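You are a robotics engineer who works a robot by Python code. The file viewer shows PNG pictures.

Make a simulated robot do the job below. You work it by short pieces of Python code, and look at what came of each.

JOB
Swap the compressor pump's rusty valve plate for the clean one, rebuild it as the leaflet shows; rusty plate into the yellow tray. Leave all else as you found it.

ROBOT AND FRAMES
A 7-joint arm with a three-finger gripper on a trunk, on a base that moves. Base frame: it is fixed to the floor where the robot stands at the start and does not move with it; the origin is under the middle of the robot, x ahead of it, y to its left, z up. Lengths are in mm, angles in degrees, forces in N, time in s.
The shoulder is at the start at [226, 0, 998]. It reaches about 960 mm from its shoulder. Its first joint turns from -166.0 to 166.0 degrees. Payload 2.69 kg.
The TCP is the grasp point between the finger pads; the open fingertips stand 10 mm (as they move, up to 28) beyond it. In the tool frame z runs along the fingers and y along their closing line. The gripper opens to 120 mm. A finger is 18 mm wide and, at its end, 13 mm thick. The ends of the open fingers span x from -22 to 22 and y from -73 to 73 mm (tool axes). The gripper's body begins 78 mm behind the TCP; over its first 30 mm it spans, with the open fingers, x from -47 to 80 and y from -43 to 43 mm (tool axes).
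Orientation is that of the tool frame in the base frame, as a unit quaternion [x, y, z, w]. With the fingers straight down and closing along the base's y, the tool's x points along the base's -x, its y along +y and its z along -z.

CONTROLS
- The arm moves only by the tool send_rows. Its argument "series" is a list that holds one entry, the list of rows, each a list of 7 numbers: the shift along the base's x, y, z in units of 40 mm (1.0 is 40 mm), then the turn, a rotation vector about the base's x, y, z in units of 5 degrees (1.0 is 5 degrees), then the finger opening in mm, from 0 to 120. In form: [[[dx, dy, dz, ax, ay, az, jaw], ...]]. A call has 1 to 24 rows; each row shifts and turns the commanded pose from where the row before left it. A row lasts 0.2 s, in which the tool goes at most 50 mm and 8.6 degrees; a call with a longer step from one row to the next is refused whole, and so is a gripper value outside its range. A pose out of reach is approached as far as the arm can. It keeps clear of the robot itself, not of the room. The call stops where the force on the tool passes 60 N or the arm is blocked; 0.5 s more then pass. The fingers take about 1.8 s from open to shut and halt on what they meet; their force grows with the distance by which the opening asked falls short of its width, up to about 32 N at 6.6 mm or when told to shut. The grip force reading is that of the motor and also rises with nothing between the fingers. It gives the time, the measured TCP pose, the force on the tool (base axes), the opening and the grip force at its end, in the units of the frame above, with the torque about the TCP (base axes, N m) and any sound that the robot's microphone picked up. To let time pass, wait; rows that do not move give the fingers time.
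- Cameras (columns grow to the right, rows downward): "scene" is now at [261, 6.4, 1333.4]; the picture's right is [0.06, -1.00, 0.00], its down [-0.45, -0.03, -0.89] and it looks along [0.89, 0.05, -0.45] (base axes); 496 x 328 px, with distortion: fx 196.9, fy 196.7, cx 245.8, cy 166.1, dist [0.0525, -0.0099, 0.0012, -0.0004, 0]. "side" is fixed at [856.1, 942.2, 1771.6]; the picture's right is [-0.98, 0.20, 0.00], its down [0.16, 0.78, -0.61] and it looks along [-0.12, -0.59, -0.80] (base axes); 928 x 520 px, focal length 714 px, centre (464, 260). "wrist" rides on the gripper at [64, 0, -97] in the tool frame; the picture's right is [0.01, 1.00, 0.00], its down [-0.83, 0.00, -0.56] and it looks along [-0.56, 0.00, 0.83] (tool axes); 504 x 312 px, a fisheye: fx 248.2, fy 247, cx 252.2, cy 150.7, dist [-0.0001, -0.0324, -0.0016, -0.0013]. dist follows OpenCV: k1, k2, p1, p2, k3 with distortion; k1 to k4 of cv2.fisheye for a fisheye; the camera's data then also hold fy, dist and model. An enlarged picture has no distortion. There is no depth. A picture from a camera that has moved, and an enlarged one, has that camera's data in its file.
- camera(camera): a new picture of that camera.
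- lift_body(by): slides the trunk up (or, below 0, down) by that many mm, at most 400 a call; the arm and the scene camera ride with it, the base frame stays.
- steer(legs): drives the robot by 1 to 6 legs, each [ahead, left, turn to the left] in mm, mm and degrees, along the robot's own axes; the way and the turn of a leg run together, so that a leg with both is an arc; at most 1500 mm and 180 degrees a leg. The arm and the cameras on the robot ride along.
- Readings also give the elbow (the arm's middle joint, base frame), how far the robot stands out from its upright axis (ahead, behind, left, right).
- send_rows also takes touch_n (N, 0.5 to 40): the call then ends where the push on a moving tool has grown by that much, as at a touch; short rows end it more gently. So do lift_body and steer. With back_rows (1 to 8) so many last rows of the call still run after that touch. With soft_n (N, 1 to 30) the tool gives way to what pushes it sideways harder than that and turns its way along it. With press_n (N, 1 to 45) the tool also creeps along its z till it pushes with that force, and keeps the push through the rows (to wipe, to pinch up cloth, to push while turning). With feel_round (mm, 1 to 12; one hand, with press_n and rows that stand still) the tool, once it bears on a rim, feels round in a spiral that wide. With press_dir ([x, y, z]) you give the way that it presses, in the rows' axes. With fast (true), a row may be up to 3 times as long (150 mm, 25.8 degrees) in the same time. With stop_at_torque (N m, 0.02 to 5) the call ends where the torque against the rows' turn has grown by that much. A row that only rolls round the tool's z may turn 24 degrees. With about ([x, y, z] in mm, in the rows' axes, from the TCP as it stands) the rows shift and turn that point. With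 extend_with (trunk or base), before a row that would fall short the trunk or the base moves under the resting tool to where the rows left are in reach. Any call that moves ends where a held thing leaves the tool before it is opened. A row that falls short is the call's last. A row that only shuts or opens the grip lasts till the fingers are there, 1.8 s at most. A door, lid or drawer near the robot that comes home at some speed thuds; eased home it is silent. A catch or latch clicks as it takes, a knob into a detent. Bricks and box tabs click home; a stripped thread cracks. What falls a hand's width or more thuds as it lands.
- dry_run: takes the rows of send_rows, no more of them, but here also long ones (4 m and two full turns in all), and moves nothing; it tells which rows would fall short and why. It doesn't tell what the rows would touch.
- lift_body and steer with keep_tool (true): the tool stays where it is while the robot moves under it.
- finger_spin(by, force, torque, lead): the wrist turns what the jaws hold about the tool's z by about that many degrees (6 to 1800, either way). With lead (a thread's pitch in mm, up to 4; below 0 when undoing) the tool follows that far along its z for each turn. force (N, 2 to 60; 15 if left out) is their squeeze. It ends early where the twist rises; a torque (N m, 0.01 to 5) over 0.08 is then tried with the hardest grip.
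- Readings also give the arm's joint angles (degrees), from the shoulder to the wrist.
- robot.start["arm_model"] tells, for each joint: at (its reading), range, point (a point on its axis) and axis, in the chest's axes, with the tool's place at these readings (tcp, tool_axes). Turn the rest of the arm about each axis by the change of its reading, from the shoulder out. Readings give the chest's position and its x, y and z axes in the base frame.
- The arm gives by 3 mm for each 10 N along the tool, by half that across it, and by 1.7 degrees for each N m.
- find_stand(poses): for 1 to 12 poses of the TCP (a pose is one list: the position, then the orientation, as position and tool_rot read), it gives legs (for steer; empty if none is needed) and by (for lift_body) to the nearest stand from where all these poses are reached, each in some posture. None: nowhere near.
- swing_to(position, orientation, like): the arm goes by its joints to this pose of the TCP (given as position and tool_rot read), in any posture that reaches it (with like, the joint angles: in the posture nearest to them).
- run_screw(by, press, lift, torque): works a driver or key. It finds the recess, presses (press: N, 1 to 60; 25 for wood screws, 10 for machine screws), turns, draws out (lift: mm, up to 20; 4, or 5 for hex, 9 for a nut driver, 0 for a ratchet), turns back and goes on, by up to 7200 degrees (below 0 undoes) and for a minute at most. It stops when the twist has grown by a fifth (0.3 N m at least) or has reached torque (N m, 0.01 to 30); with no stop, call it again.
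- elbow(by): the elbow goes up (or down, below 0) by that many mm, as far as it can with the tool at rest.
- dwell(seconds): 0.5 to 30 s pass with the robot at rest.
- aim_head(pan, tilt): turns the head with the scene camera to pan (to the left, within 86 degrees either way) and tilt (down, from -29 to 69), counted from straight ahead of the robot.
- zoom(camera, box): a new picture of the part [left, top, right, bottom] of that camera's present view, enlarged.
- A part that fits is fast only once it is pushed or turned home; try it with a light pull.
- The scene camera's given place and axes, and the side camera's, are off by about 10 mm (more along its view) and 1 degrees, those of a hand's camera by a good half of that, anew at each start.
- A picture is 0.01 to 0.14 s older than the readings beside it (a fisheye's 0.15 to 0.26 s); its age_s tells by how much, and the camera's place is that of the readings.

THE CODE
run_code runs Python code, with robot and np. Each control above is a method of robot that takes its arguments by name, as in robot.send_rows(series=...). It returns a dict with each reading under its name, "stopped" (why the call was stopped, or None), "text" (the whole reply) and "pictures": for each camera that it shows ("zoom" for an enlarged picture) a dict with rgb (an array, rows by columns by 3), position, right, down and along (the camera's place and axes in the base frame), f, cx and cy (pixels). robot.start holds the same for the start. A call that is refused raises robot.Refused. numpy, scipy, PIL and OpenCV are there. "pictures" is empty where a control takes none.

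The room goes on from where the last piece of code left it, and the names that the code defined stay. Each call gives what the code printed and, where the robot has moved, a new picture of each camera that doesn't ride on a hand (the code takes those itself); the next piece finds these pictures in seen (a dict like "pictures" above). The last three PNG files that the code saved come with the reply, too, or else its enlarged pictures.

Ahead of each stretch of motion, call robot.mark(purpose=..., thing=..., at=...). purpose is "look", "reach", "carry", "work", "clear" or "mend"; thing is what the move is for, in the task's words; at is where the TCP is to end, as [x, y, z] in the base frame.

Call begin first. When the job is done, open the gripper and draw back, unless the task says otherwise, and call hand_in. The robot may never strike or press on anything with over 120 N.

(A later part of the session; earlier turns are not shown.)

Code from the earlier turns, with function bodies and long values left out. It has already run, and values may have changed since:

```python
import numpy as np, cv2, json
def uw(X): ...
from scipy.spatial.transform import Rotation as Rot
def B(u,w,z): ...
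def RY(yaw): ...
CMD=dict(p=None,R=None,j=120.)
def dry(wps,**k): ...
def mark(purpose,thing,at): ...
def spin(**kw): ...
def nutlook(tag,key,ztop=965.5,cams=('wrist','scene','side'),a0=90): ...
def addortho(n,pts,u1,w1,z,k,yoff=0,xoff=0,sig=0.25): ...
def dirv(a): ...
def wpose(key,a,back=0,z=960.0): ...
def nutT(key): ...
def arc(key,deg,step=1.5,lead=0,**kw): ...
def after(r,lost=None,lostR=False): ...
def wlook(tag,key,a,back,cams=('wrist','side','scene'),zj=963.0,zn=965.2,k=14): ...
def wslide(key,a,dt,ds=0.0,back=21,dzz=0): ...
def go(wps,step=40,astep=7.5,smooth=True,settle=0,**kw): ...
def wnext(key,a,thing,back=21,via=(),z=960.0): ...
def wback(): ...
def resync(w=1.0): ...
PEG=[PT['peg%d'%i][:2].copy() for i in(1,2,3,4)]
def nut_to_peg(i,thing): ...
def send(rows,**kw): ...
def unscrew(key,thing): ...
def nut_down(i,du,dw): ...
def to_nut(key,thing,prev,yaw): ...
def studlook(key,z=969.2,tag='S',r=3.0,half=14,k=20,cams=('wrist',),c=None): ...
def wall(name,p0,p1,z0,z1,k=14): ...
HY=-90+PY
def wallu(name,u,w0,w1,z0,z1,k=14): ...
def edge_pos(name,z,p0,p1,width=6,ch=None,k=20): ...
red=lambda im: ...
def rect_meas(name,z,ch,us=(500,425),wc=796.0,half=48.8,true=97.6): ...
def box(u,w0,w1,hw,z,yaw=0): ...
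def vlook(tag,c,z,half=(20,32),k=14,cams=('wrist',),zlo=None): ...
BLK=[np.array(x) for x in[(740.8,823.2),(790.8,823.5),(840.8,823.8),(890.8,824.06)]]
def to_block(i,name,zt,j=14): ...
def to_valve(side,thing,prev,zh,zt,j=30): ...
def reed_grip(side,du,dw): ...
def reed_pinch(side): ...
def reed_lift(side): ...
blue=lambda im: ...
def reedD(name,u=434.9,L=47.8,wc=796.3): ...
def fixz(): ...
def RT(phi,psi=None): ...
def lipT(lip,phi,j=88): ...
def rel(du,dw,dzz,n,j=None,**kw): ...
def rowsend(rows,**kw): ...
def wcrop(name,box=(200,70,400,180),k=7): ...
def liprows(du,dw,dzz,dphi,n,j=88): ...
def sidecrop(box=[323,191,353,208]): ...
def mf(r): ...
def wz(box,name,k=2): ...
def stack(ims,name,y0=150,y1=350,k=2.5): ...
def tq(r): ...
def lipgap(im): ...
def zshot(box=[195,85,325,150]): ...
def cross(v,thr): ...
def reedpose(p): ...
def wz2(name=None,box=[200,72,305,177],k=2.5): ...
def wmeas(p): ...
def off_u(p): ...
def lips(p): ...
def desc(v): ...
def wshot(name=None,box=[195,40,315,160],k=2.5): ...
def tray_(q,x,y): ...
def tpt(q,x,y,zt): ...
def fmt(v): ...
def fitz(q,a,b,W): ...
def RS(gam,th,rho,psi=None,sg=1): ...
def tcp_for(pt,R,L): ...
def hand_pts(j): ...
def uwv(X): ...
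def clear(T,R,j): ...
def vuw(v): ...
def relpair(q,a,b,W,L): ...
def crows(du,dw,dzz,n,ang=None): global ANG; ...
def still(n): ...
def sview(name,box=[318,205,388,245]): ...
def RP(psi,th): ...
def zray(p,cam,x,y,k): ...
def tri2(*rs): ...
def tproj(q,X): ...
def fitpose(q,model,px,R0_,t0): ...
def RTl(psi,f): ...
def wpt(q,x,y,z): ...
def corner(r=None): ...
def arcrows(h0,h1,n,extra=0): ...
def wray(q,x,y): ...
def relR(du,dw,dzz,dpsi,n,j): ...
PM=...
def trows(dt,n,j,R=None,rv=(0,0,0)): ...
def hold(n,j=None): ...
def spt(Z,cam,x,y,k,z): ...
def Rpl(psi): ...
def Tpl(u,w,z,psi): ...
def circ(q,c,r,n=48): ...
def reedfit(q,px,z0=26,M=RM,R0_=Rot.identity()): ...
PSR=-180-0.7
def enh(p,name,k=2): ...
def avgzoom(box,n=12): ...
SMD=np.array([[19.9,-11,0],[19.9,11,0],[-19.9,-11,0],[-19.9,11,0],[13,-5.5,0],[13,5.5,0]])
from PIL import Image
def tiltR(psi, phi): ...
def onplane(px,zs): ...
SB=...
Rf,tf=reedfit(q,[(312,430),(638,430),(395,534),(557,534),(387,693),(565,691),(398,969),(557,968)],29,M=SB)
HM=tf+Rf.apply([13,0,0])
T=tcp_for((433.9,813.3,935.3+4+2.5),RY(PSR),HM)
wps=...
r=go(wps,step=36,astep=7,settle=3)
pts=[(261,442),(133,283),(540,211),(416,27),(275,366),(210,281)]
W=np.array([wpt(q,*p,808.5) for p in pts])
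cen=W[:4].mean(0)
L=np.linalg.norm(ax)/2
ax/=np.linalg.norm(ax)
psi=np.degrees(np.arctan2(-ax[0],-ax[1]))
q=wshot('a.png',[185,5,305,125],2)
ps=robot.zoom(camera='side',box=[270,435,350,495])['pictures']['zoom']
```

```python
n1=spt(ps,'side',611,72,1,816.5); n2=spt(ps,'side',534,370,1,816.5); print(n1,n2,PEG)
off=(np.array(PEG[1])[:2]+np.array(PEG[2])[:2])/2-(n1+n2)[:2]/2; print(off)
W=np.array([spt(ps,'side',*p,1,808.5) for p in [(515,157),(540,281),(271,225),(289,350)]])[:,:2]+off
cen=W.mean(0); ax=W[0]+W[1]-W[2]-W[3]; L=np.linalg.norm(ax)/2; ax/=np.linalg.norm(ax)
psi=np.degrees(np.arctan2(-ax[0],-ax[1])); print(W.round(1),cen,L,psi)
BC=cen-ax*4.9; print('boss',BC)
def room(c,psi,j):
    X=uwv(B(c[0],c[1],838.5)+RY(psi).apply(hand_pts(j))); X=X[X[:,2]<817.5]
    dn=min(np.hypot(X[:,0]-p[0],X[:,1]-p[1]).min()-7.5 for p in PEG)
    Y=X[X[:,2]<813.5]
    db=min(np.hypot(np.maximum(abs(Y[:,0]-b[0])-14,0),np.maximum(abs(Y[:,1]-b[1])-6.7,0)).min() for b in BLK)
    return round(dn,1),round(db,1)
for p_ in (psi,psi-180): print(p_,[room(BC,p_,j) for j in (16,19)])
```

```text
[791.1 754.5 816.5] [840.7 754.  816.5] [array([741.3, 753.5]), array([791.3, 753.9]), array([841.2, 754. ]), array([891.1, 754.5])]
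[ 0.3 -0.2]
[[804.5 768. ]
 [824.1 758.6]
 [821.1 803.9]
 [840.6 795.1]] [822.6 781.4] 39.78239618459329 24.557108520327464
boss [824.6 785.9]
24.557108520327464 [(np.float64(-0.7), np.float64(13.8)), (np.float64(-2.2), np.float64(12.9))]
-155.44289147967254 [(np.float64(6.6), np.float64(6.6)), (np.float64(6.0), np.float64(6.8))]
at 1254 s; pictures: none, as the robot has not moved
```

```python
ey=vuw(RY(psi).apply([0,1,0]))[:2]
for a in (0,-2,-3):
    print(a,[room(BC+ax*a+ey*b,psi,18) for b in (0,-1,-1.5)])
G=BC+ax*-2.5+ey*-1.2
CMD['R']=Rot.from_quat(r['tool_rot']); CMD['p']=np.array(r['position'],float); CMD['j']=0
mark('mend','brass stop',(G[0],G[1],838))
wps=[((G[0]-2,G[1],885),psi-15,18),((G[0],G[1],858),psi,18,12)]
dry(wps,astep=8)
r=go(wps,astep=8,settle=3)
q=wshot('a.png',[195,35,315,155],2)
print(uw(q['tp']).round(1))
```

```text
0 [(np.float64(-1.7), np.float64(13.2)), (np.float64(-0.7), np.float64(12.6)), (np.float64(-0.2), np.float64(12.3))]
-2 [(np.float64(-1.6), np.float64(11.7)), (np.float64(-0.6), np.float64(11.0)), (np.float64(-0.1), np.float64(10.7))]
-3 [(np.float64(-1.2), np.float64(11.0)), (np.float64(-0.3), np.float64(10.3)), (np.float64(0.2), np.float64(9.9))]
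19 every row is in reach
t1258.3 read [824.4, 786.5, 859.7] F [0.0, -0.2, -0.7] T [0.0, 0.03, 0.01] g 18.2 0.1 J [-12, 95, -81, 89, -85, 99, -103]
    mean force: [-0.12, -0.07, -0.07]
    est [824.11, 787.45, 858.59] rot [0.04, 0.05, 24.76] resid [-0.7, -2.0, 1.0] [0.13, 0.09, 0.52]
[823.2 786.9 858.2]
at 1258 s; pictures: scene, side, a.png
```

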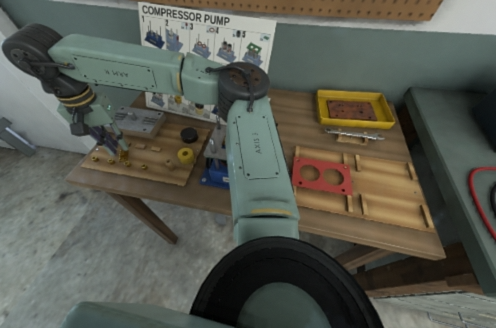

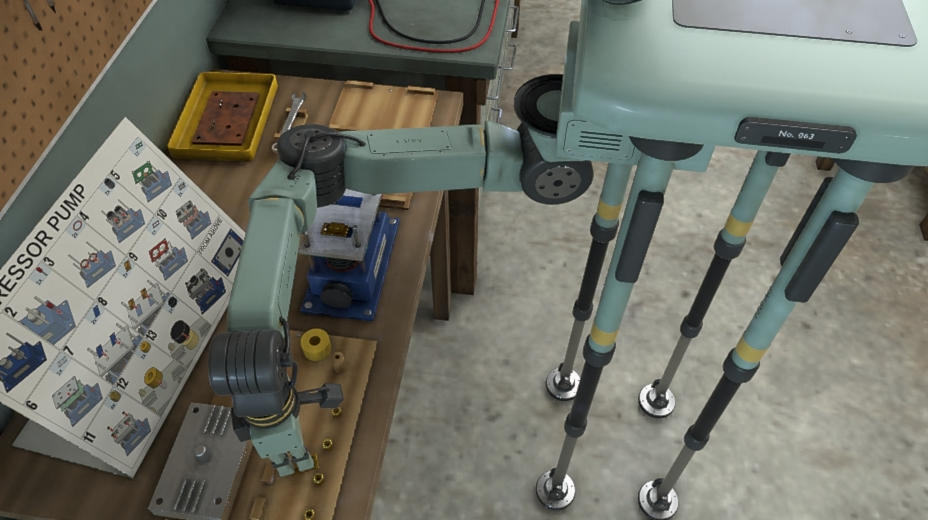

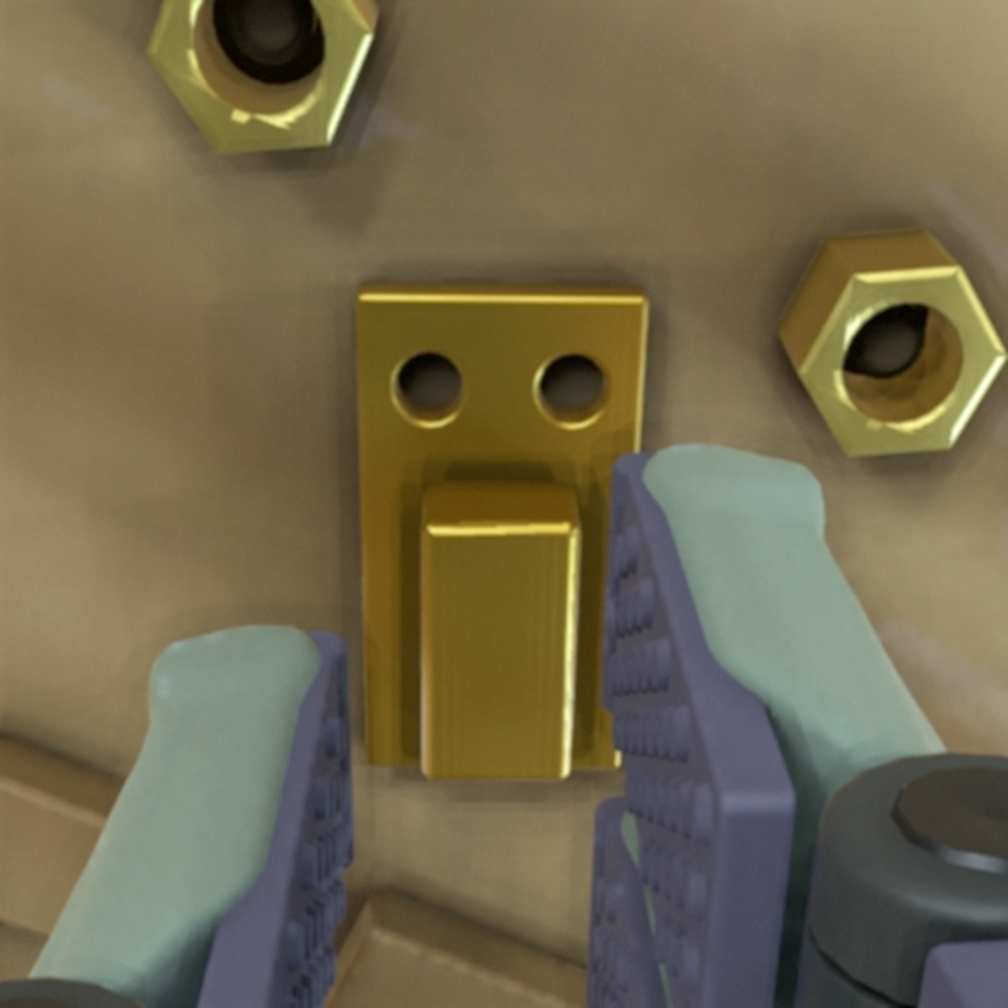

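```python
Rf,tf=reedfit(q,[(358,296),(648,298),(369,765),(620,767),(427,390),(571,391)],50,M=SMD)
zn=tf[2]-8
print('nut',[tpt(q,*p,zn).round(1) for p in [(800,373),(848,456),(952,450),(856,276),(961,266)]])
print('finger',[tpt(q,*p,zt).round(1) for p,zt in [((615,457),26.5),((700,445),25),((815,475),22),((824,520),20)]])
for h in (9.4,10): print('boss',[(tpt(q,*p,tf[2]-h)).round(1) for p in [(423,531),(580,531),(423,778),(570,778)]])
```

```text
rot [-0.4  0.2  0.1] t [ 5.4  2.  52. ] e 2.5
nut [array([22.1, 23.8, 44. ]), array([15.9, 28. , 44. ]), array([16.4, 35.8, 44. ]), array([28.9, 27. , 44. ]), array([29.7, 34.4, 44. ])]
finger [array([21.7,  9. , 26.5]), array([23. , 14.3, 25. ]), array([22.1, 21.3, 22. ]), array([19.9, 21.8, 20. ])]
boss [array([10.5, -3.9, 42.6]), array([10.5,  8. , 42.6]), array([-10.7,  -4.1,  42.6]), array([-10.6,   8. ,  42.6])]
boss [array([10.7, -3.9, 42. ]), array([10.8,  8. , 42. ]), array([-10.3,  -4. ,  42. ]), array([-10.3,   8. ,  42. ])]
at 1258 s; pictures: none, as the robot has not moved
```

```python
z0=uw(r['position'])[2]
r=rowsend(trows([-1.3,0.6,8],2,18.2)+trows([0,0,tf[2]-28.5-8],4,18.2),touch_n=2.5)
if uw(r['position'])[2]<840.5:
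    r=rowsend((trows([0,0,-0.8],1,0) if r['stopped'] else [])+hold(4,0))
q=wshot('a.png',[195,35,315,155],2)
```

```text
t 1260.3 [824.3 789.6 837.5] F(u,w,z) [0.8 0.7 0.1] T [-0.02, -0.01, -0.01] g 18.2 0.1 stopped in row 6: the force on the tool changed by as much as was asked; the commanded pose now lies on the row's line, as far along as the tool got
t 1261.8 [825.1 789.7 838.2] F(u,w,z) [ 0.7  0.1 -0.3] T [0.01, 0.02, 0.0] g 12.1 31.8 None
at 1262 s; pictures: scene, side, a.png
```

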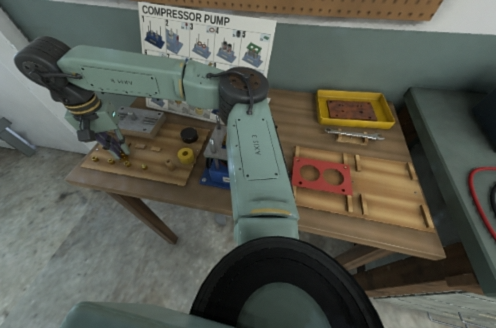

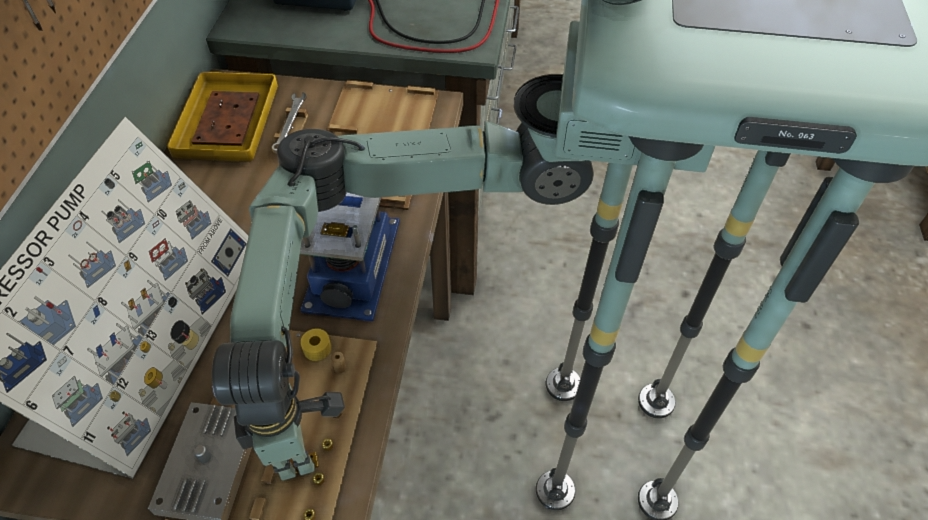

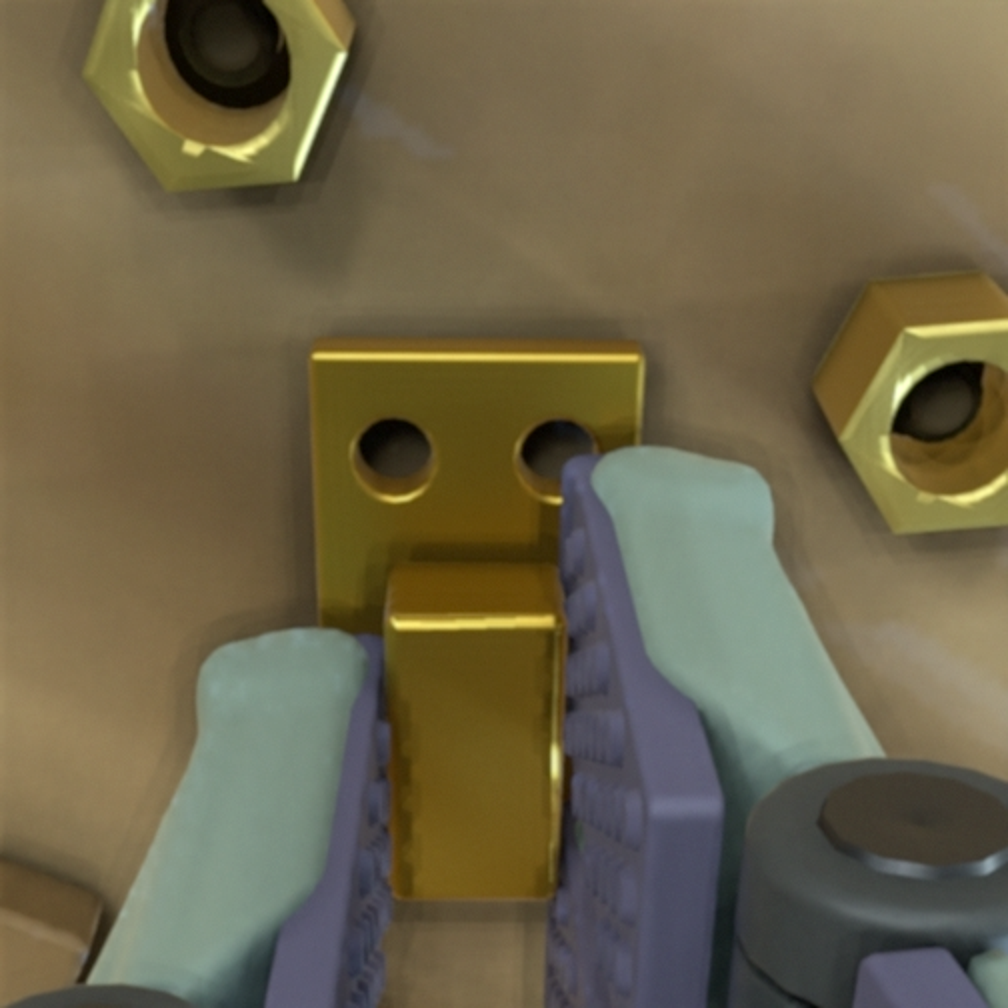

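```python
SB[4:,2]=-10; SB[4:,1]=np.sign(SB[4:,1])*6; SB[4:6,0]=5.6; SB[6:,0]=-15.6
Rf,tf=reedfit(q,[(310,353),(645,355),(394,460),(558,461),(385,623),(567,622),(392,900),(556,899)],29,M=SB)
mark('carry','brass stop',(434,793,964))
r=rowsend(rel(0,0,14,3,0)+hold(4,0))
q=wshot('a.png',[195,35,315,155],2)
```

```text
rot [-0.1 -0.2  0. ] t [ 7.3 -0.  30.1] e 2.05
t 1263.3 [824.4 788.4 852.7] F(u,w,z) [-0.5 -0.2 -1.1] T [0.01, 0.0, -0.02] g 12.1 31.9 None
at 1263 s; pictures: scene, side, a.png
```

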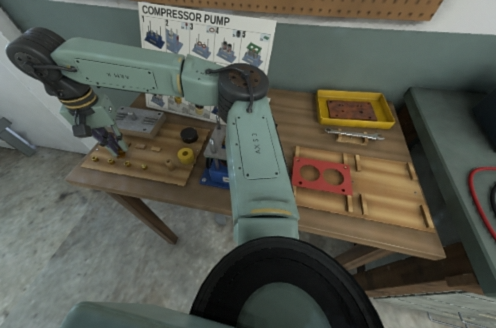

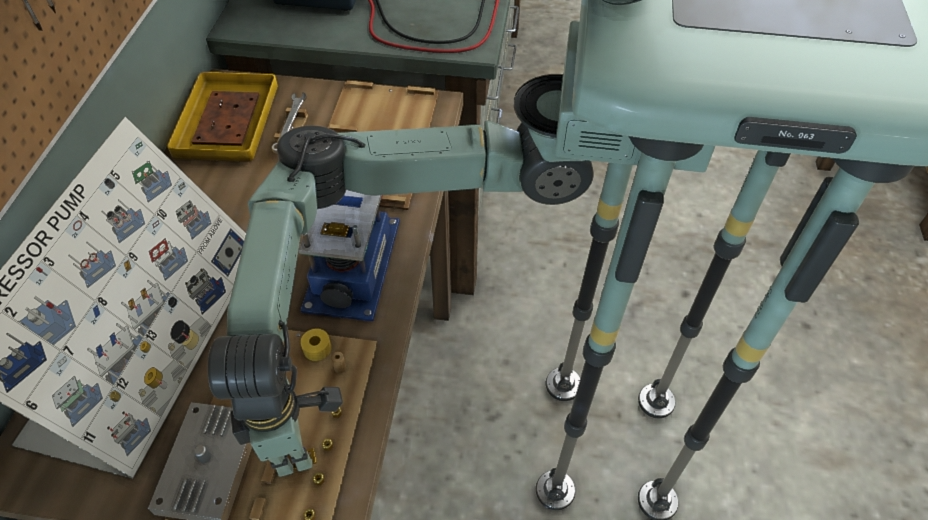

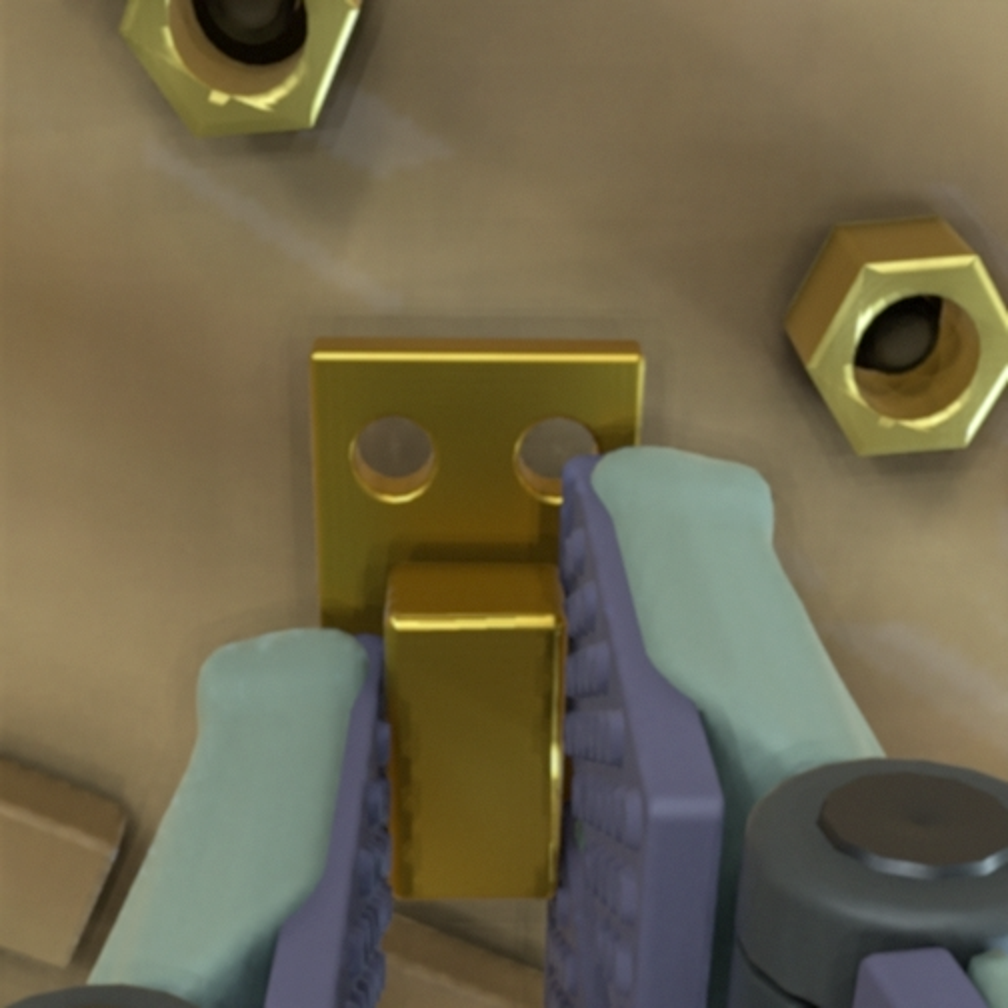

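```python
HM=tf+Rf.apply([13,0,0])
T=tcp_for((433.9,813.3,935.3+4+2.5),RY(PSR),HM); print(np.round(T,1),clear(T,RY(PSR),12), clear((T[0],T[1],963),RY(PSR),18))
CMD['j']=0; CMD['R']=RY(psi)
wps=[((815,790,880),0,0,12),((760,795,950),-45,0,18),((660,797,1012),-100,0,20),((490,795,1022),-170,0,22),((T[0],T[1],1002),PSR,0,16),(T,PSR,0,10)]
r=go(wps,astep=7.5,settle=3)
q=wshot('a.png',[195,35,315,155],2)
q2=wshot('b.png',[215,50,295,130],2)
```

```text
[434.1 793.  972. ] (7.8, 16.2) (7.5, 7.2)
t1268.6 read [574.0, 794.6, 1016.5] F [0.4, 0.7, 0.1] T [0.0, 0.0, 0.01] g 12.1 32.0 J [30, 115, -64, 113, -56, 102, 46]
    est [573.78, 794.79, 1017.25] rot [-0.09, 0.06, -134.7] resid [-1.7, -1.7, 0.4] [-0.12, -0.08, 0.54]
t1272.0 read [434.3, 793.0, 971.8] F [0.0, 0.4, -0.3] T [0.01, 0.02, -0.01] g 12.1 32.1 J [57, 109, -62, 127, -57, 99, 78]
    mean force: [-0.04, -0.2, -0.8]
    est [433.47, 792.53, 972.0] rot [0.24, -0.1, 179.71] resid [0.8, 1.0, -0.3] [-0.09, -0.14, 0.22]
at 1272 s; pictures: scene, side, a.png, b.png
```

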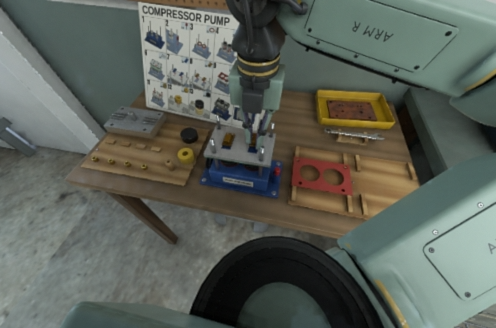

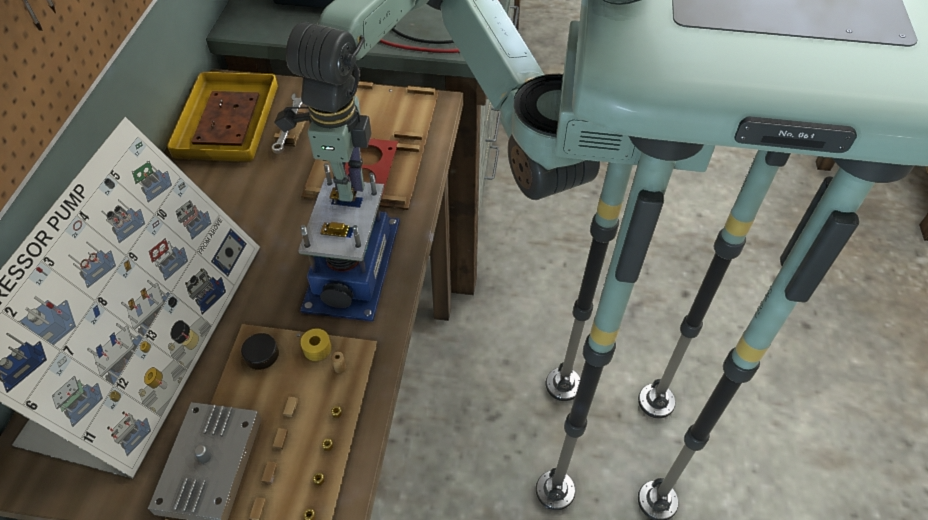

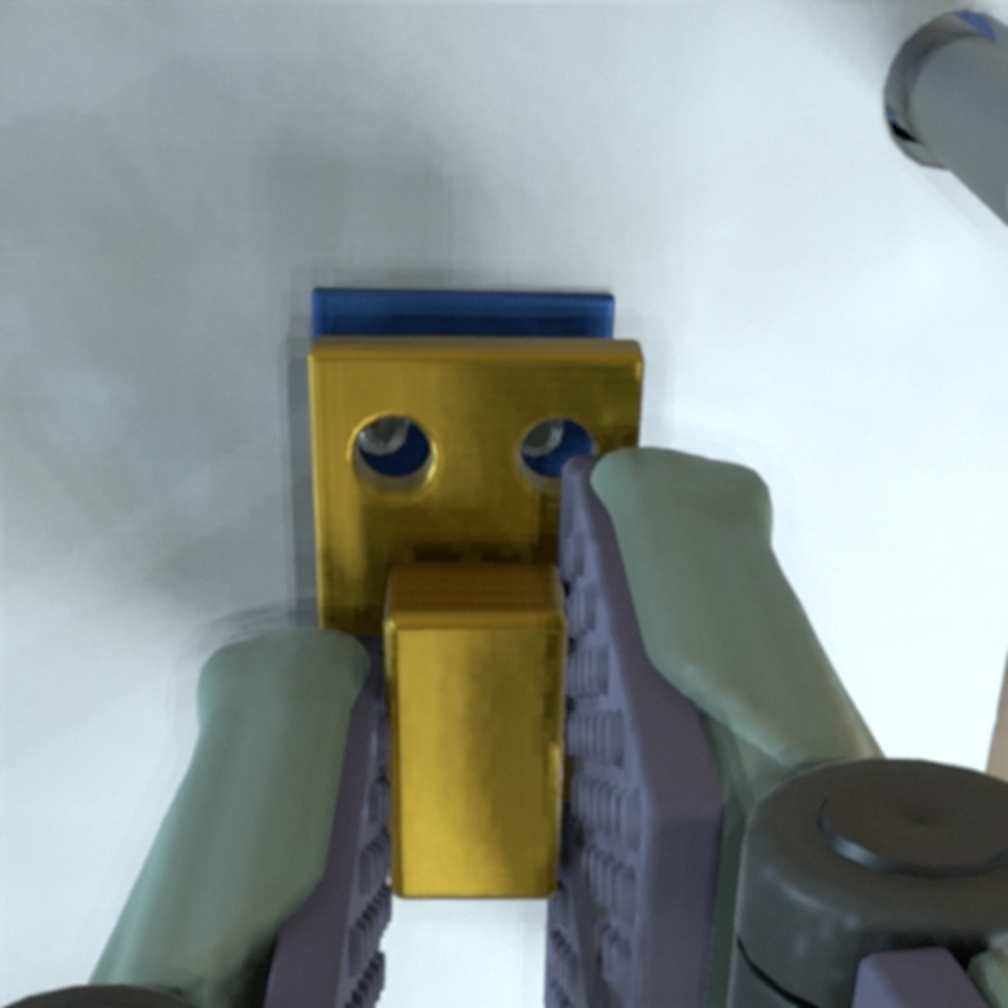

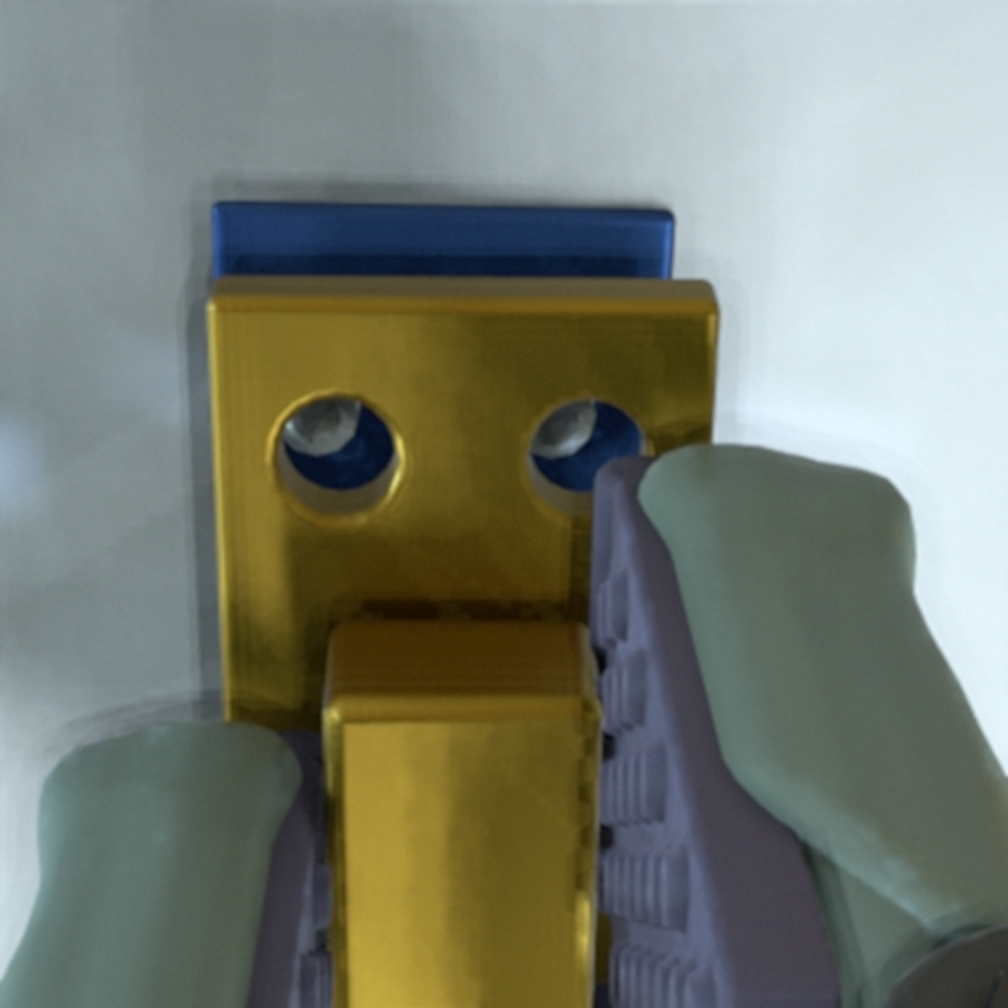

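```python
zr=fitz(q2,(211,203),(675,211),22.0); print('reed z',zr, uw(q2['tp']).round(1))
for zz in (zr,46.0):
    zp=zz-9.2
    p1=tpt(q2,321,420,zp); p2=tpt(q2,556,423,zp); print(zz,'pins',p1.round(2),p2.round(2),'reed edge',tpt(q2,211,203,zz).round(2),tpt(q2,675,211,zz).round(2))
zs=fitz(q2,(208,303),(719,305),22); print('stop z',zs)
h1=tpt(q2,337,459,30.1); h2=tpt(q2,590,461,30.1); print('holes',h1.round(2),h2.round(2), 'dia',np.linalg.norm(tpt(q2,275,459,30.1)-tpt(q2,400,459,30.1)),'pin dia',np.linalg.norm(tpt(q2,283,420,37)-tpt(q2,360,420,37)))
```

```text
reed z 46.17743984702122 [433.1 792.6 972. ]
46.17743984702122 pins [20.  -6.6 37. ] [19.9  4.3 37. ] reed edge [ 27.4 -11.9  46.2] [27.1 10.1 46.2]
46.0 pins [20.1 -6.6 36.8] [20.   4.3 36.8] reed edge [ 27.4 -11.9  46. ] [27.1 10.1 46. ]
stop z 30.96758006541567
holes [20.5 -5.6 30.1] [20.5  5.5 30.1] dia 5.504978453730833 pin dia 3.552100916188777
at 1272 s; pictures: none, as the robot has not moved
```

```python
CMD['R']=RY(PSR)
r=rowsend(trows([-0.3,-1.1,0.8],1,0)+hold(1,0)+trows([0,0,11],5,0),touch_n=3.5)
q2=wshot('b.png',[215,50,295,130],2); print(uw(q2['tp']).round(1))
```

```text
t 1274.2 [435.3 792.7 960.8] F(u,w,z) [-0.5 -0.2  0.2] T [0.0, 0.01, 0.02] g 12.1 32.1 stopped in row 7: the force on the tool changed by as much as was asked; the commanded pose now lies on the row's line, as far along as the tool got
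[434.7 792.  962.4]
at 1274 s; pictures: scene, side, b.png
```

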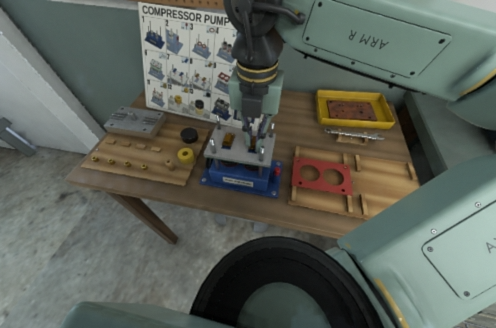

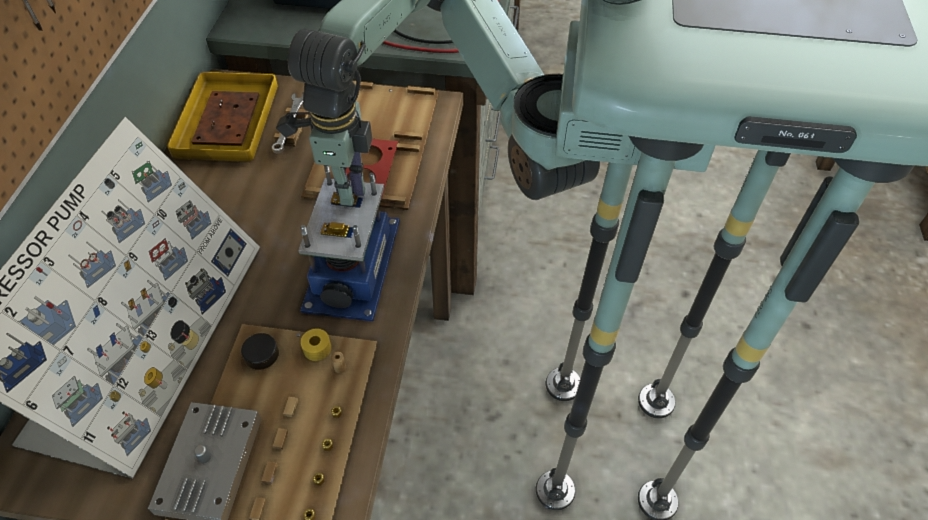

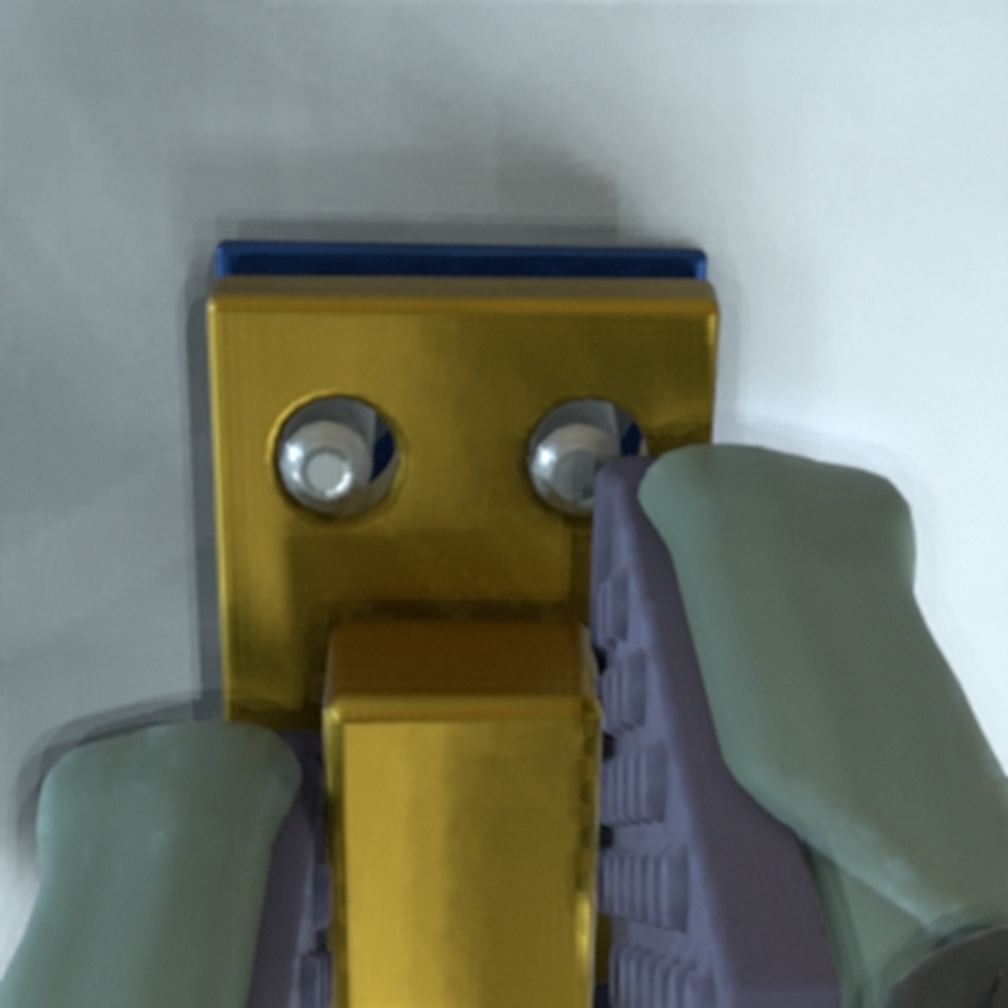

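```python
mark('clear','brass stop',(434,793,1015))
r=rowsend(trows([0,0,-0.7],1,20)+hold(1,20)+trows([0,0,-12],2,20)+trows([0,0,-42],2,20)+hold(3,20))
q=wshot('a.png',[150,5,330,185],2)
sview('b.png',[300,180,380,250])
pc=robot.zoom(camera='scene',box=[205,118,285,170])['pictures']['zoom']
Image.fromarray(pc['rgb']).resize((pc['rgb'].shape[1]*2,pc['rgb'].shape[0]*2),Image.LANCZOS).save('c.png')
```

```text
t 1276.3 [ 436.   793.5 1017.6] F(u,w,z) [-0.6 -0.1 -0.8] T [0.01, -0.01, -0.01] g 20.4 0.1 None
at 1276 s; pictures: scene, side, a.png, b.png, c.png
```

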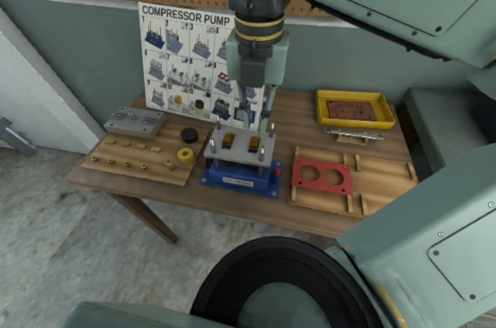

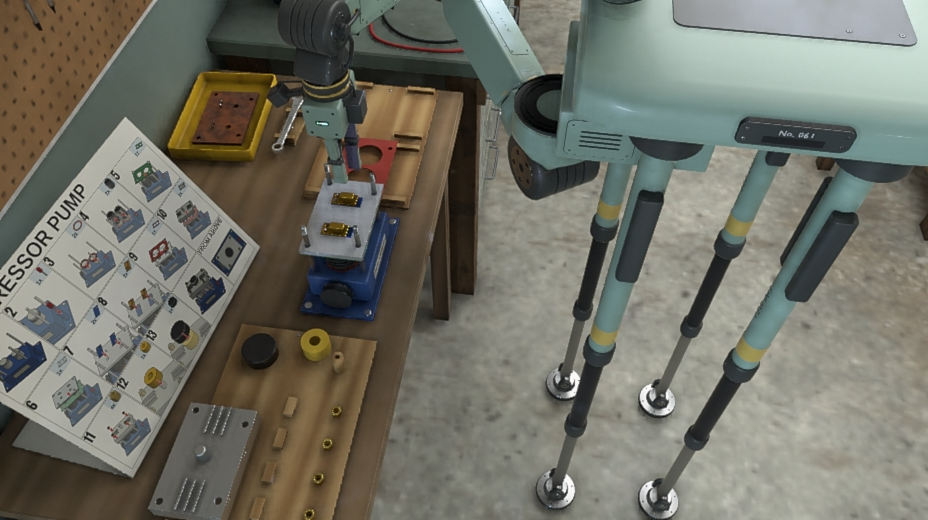

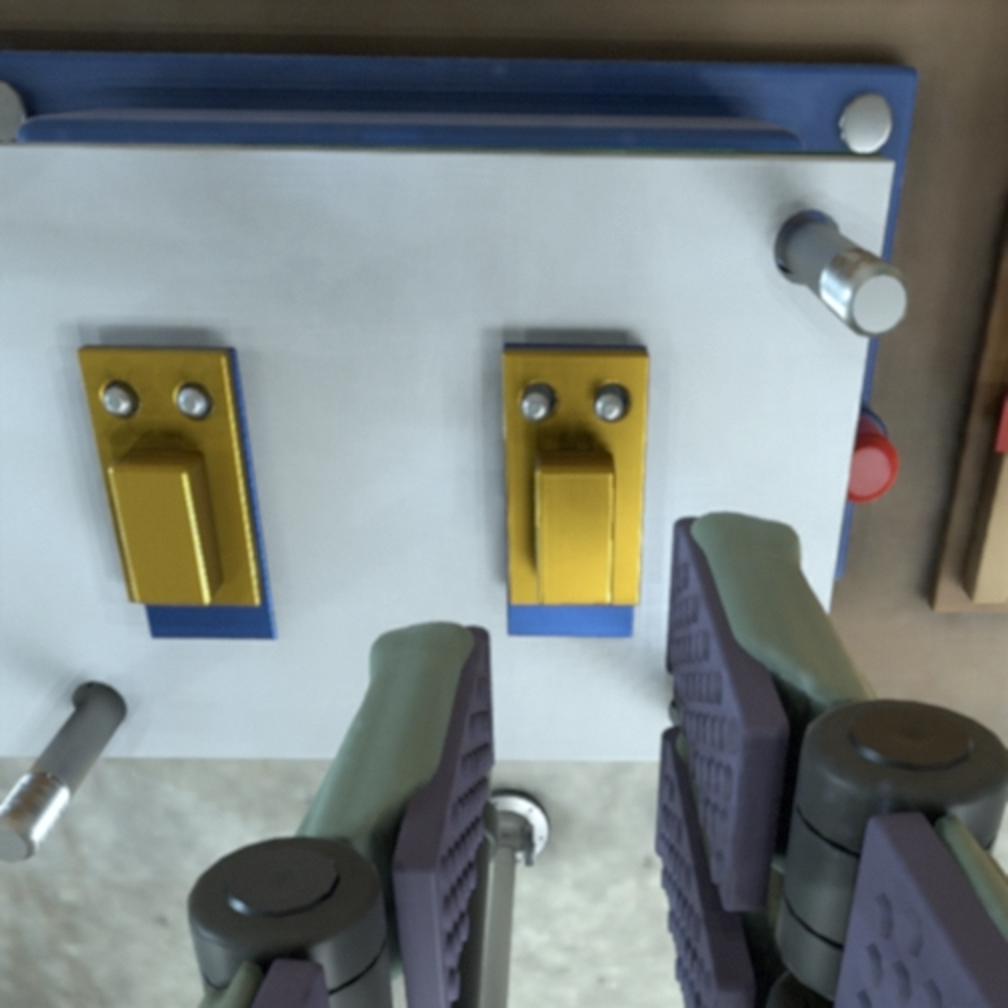

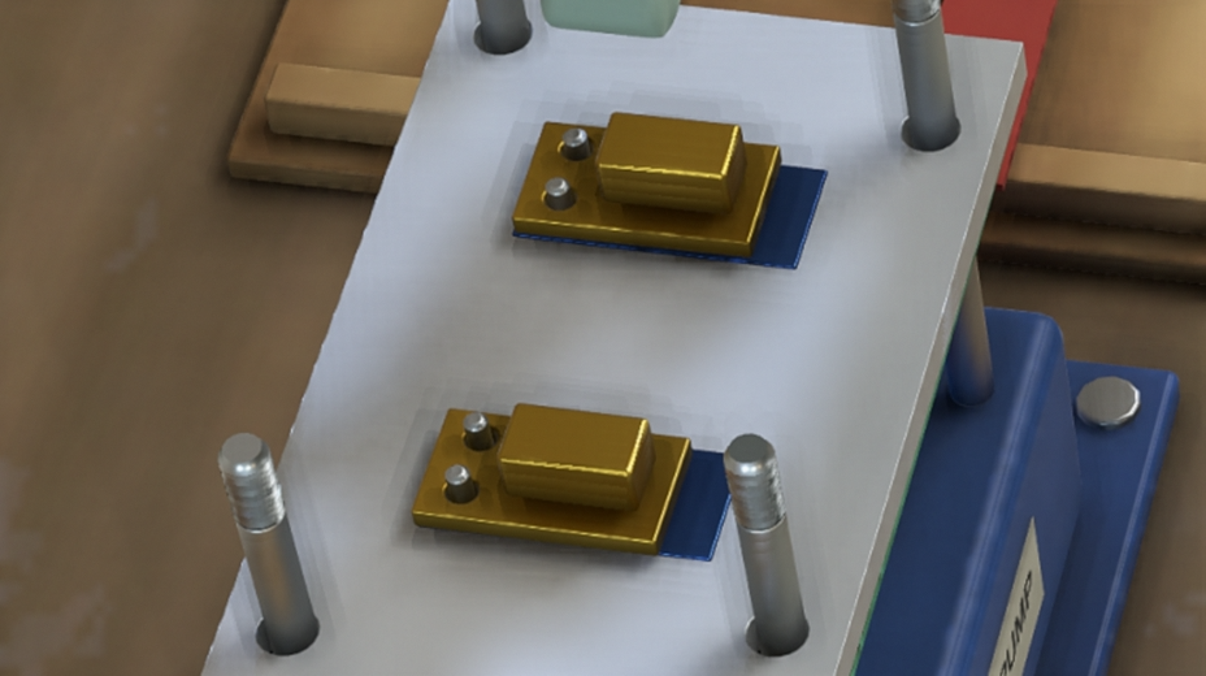

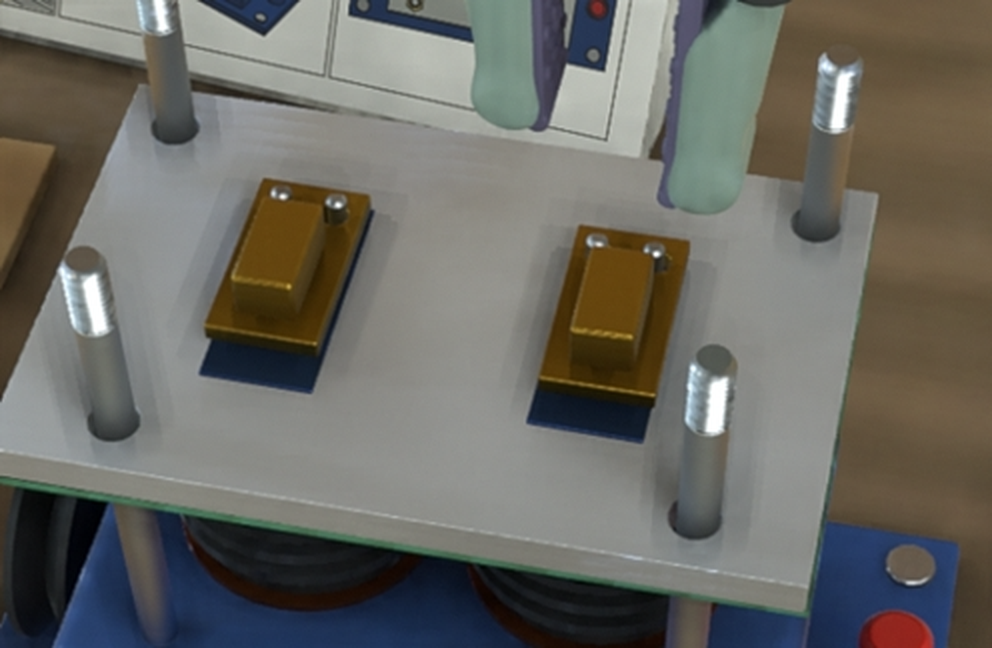

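```python
print(PM)
CMD['R']=RY(PSR); CMD['j']=20
mark('reach','red gasket',(250.4,823.7,829))
wps=[((360,805,1010),-150,70),((270,821,935),-105,108),((250.4,823.7,868),-90,108,20)]
r=go(wps,settle=3)
q=wshot('a.png',[90,0,420,310],2); print(uw(q['tp']).round(1))
```

```text
[[ 76.1 -49.2   0. ]
 [ 76.1  49.2   0. ]
 [-76.1 -49.2   0. ]
 [-76.1  49.2   0. ]
 [ 54.4 -38.1   0. ]
 [ 65.2  38.1   0. ]
 [-54.4 -38.1   0. ]
 [-65.2  38.1   0. ]
 [ 31.  -12.    0. ]
 [-31.  -12.    0. ]]
t1280.4 read [251.7, 822.2, 867.0] F [0.1, -0.0, -0.2] T [0.02, -0.02, -0.01] g 108.2 0.1 J [83, 98, -76, 129, -74, 96, -44]
    mean force: [0.44, 0.23, -0.36]
    est [250.52, 822.44, 867.25] rot [0.08, 0.0, -89.66] resid [0.2, -1.8, -1.1] [0.08, 0.09, 0.59]
[249.4 821.6 866.9]
at 1280 s; pictures: scene, side, a.png
```

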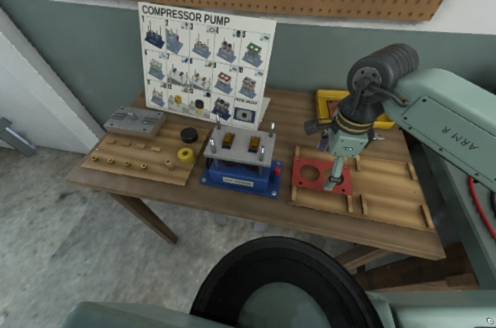

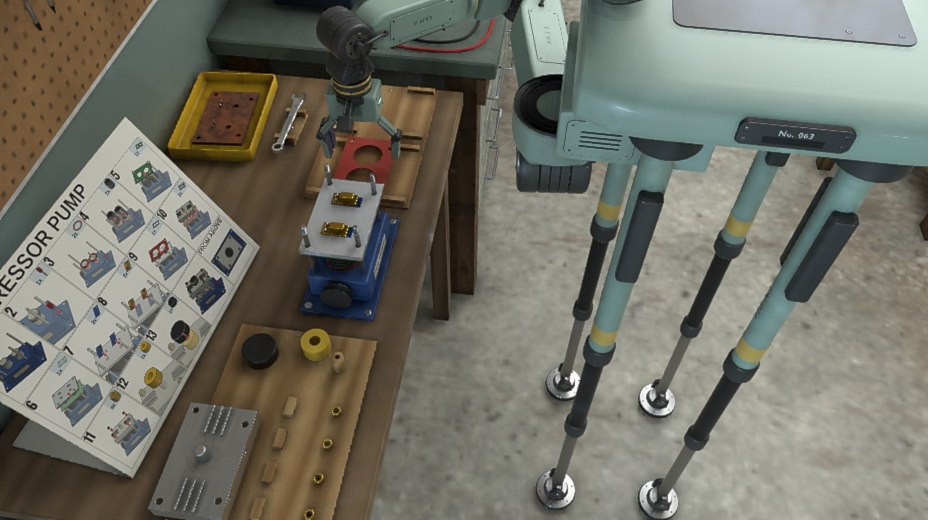

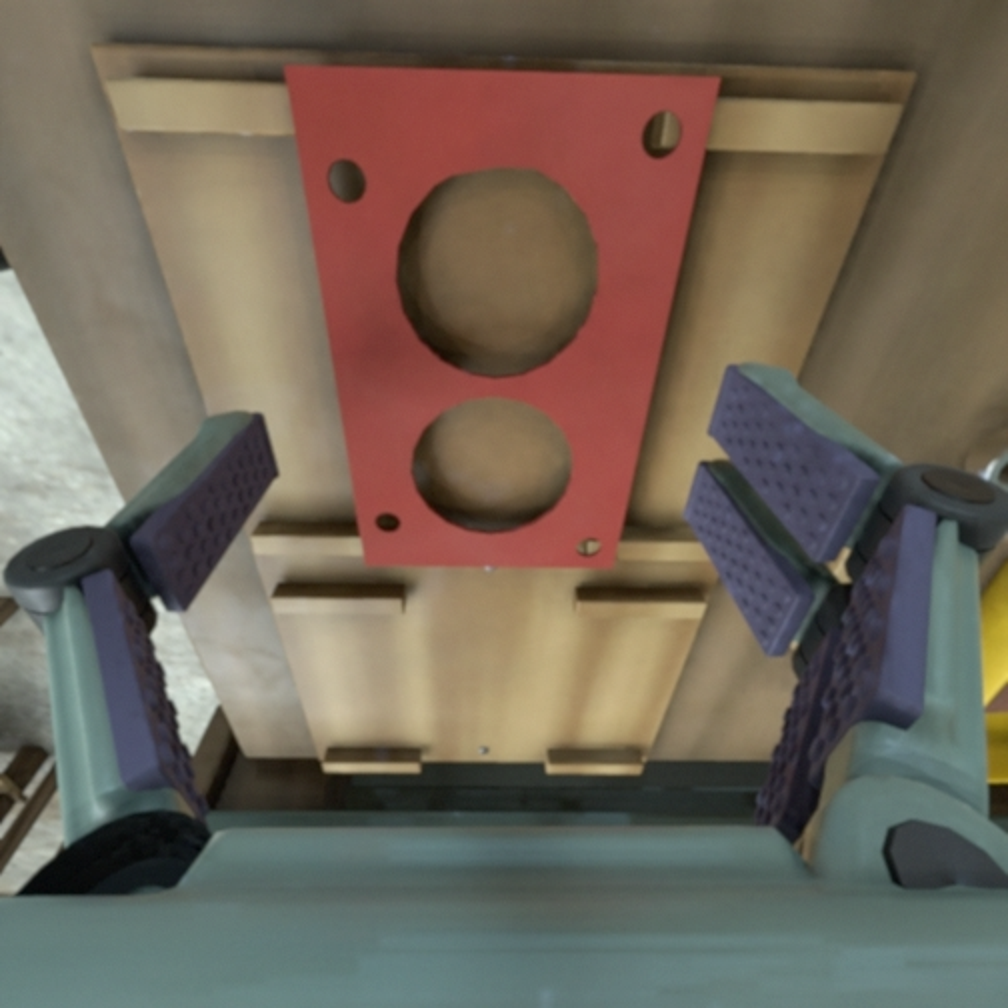

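```python
Rf,tf=reedfit(q,[(285,65),(721,78),(366,566),(614,568),(346,181),(662,134),(387,522),(588,547)],52,M=PM)
print(uw(q['tp']+q['tR'].apply(tf)).round(1))
yaw=Rf.as_rotvec(degrees=True)[2]
CMD['R']=RY(-90)
d=tf[2]-11.8
r=rowsend(trows([tf[0],tf[1],d-14],2,106,rv=(0,0,yaw))+trows([0,0,14],3,106),touch_n=3)
CMD['R']=CMD['R']*Rot.from_rotvec([0,0,yaw],degrees=True)
r=rowsend(hold(4,88))
q=wshot('a.png',[90,0,420,310],2); print(uw(q['tp']).round(1))
```

```text
rot [-0.2 -0.   0.7] t [-0.1  2.3 50.9] e 1.34
[249.5 823.8 816. ]
t 1282.4 [251.1 825.  826.9] F(u,w,z) [ 0.   0.3 -0.4] T [0.0, -0.03, -0.01] g 105.5 0.1 None
t 1284.0 [251.1 825.  827.3] F(u,w,z) [0.  0.4 0.4] T [0.01, -0.01, 0.02] g 97.9 29.7 None
[248.5 824.9 828.1]
at 1284 s; pictures: scene, side, a.png
```

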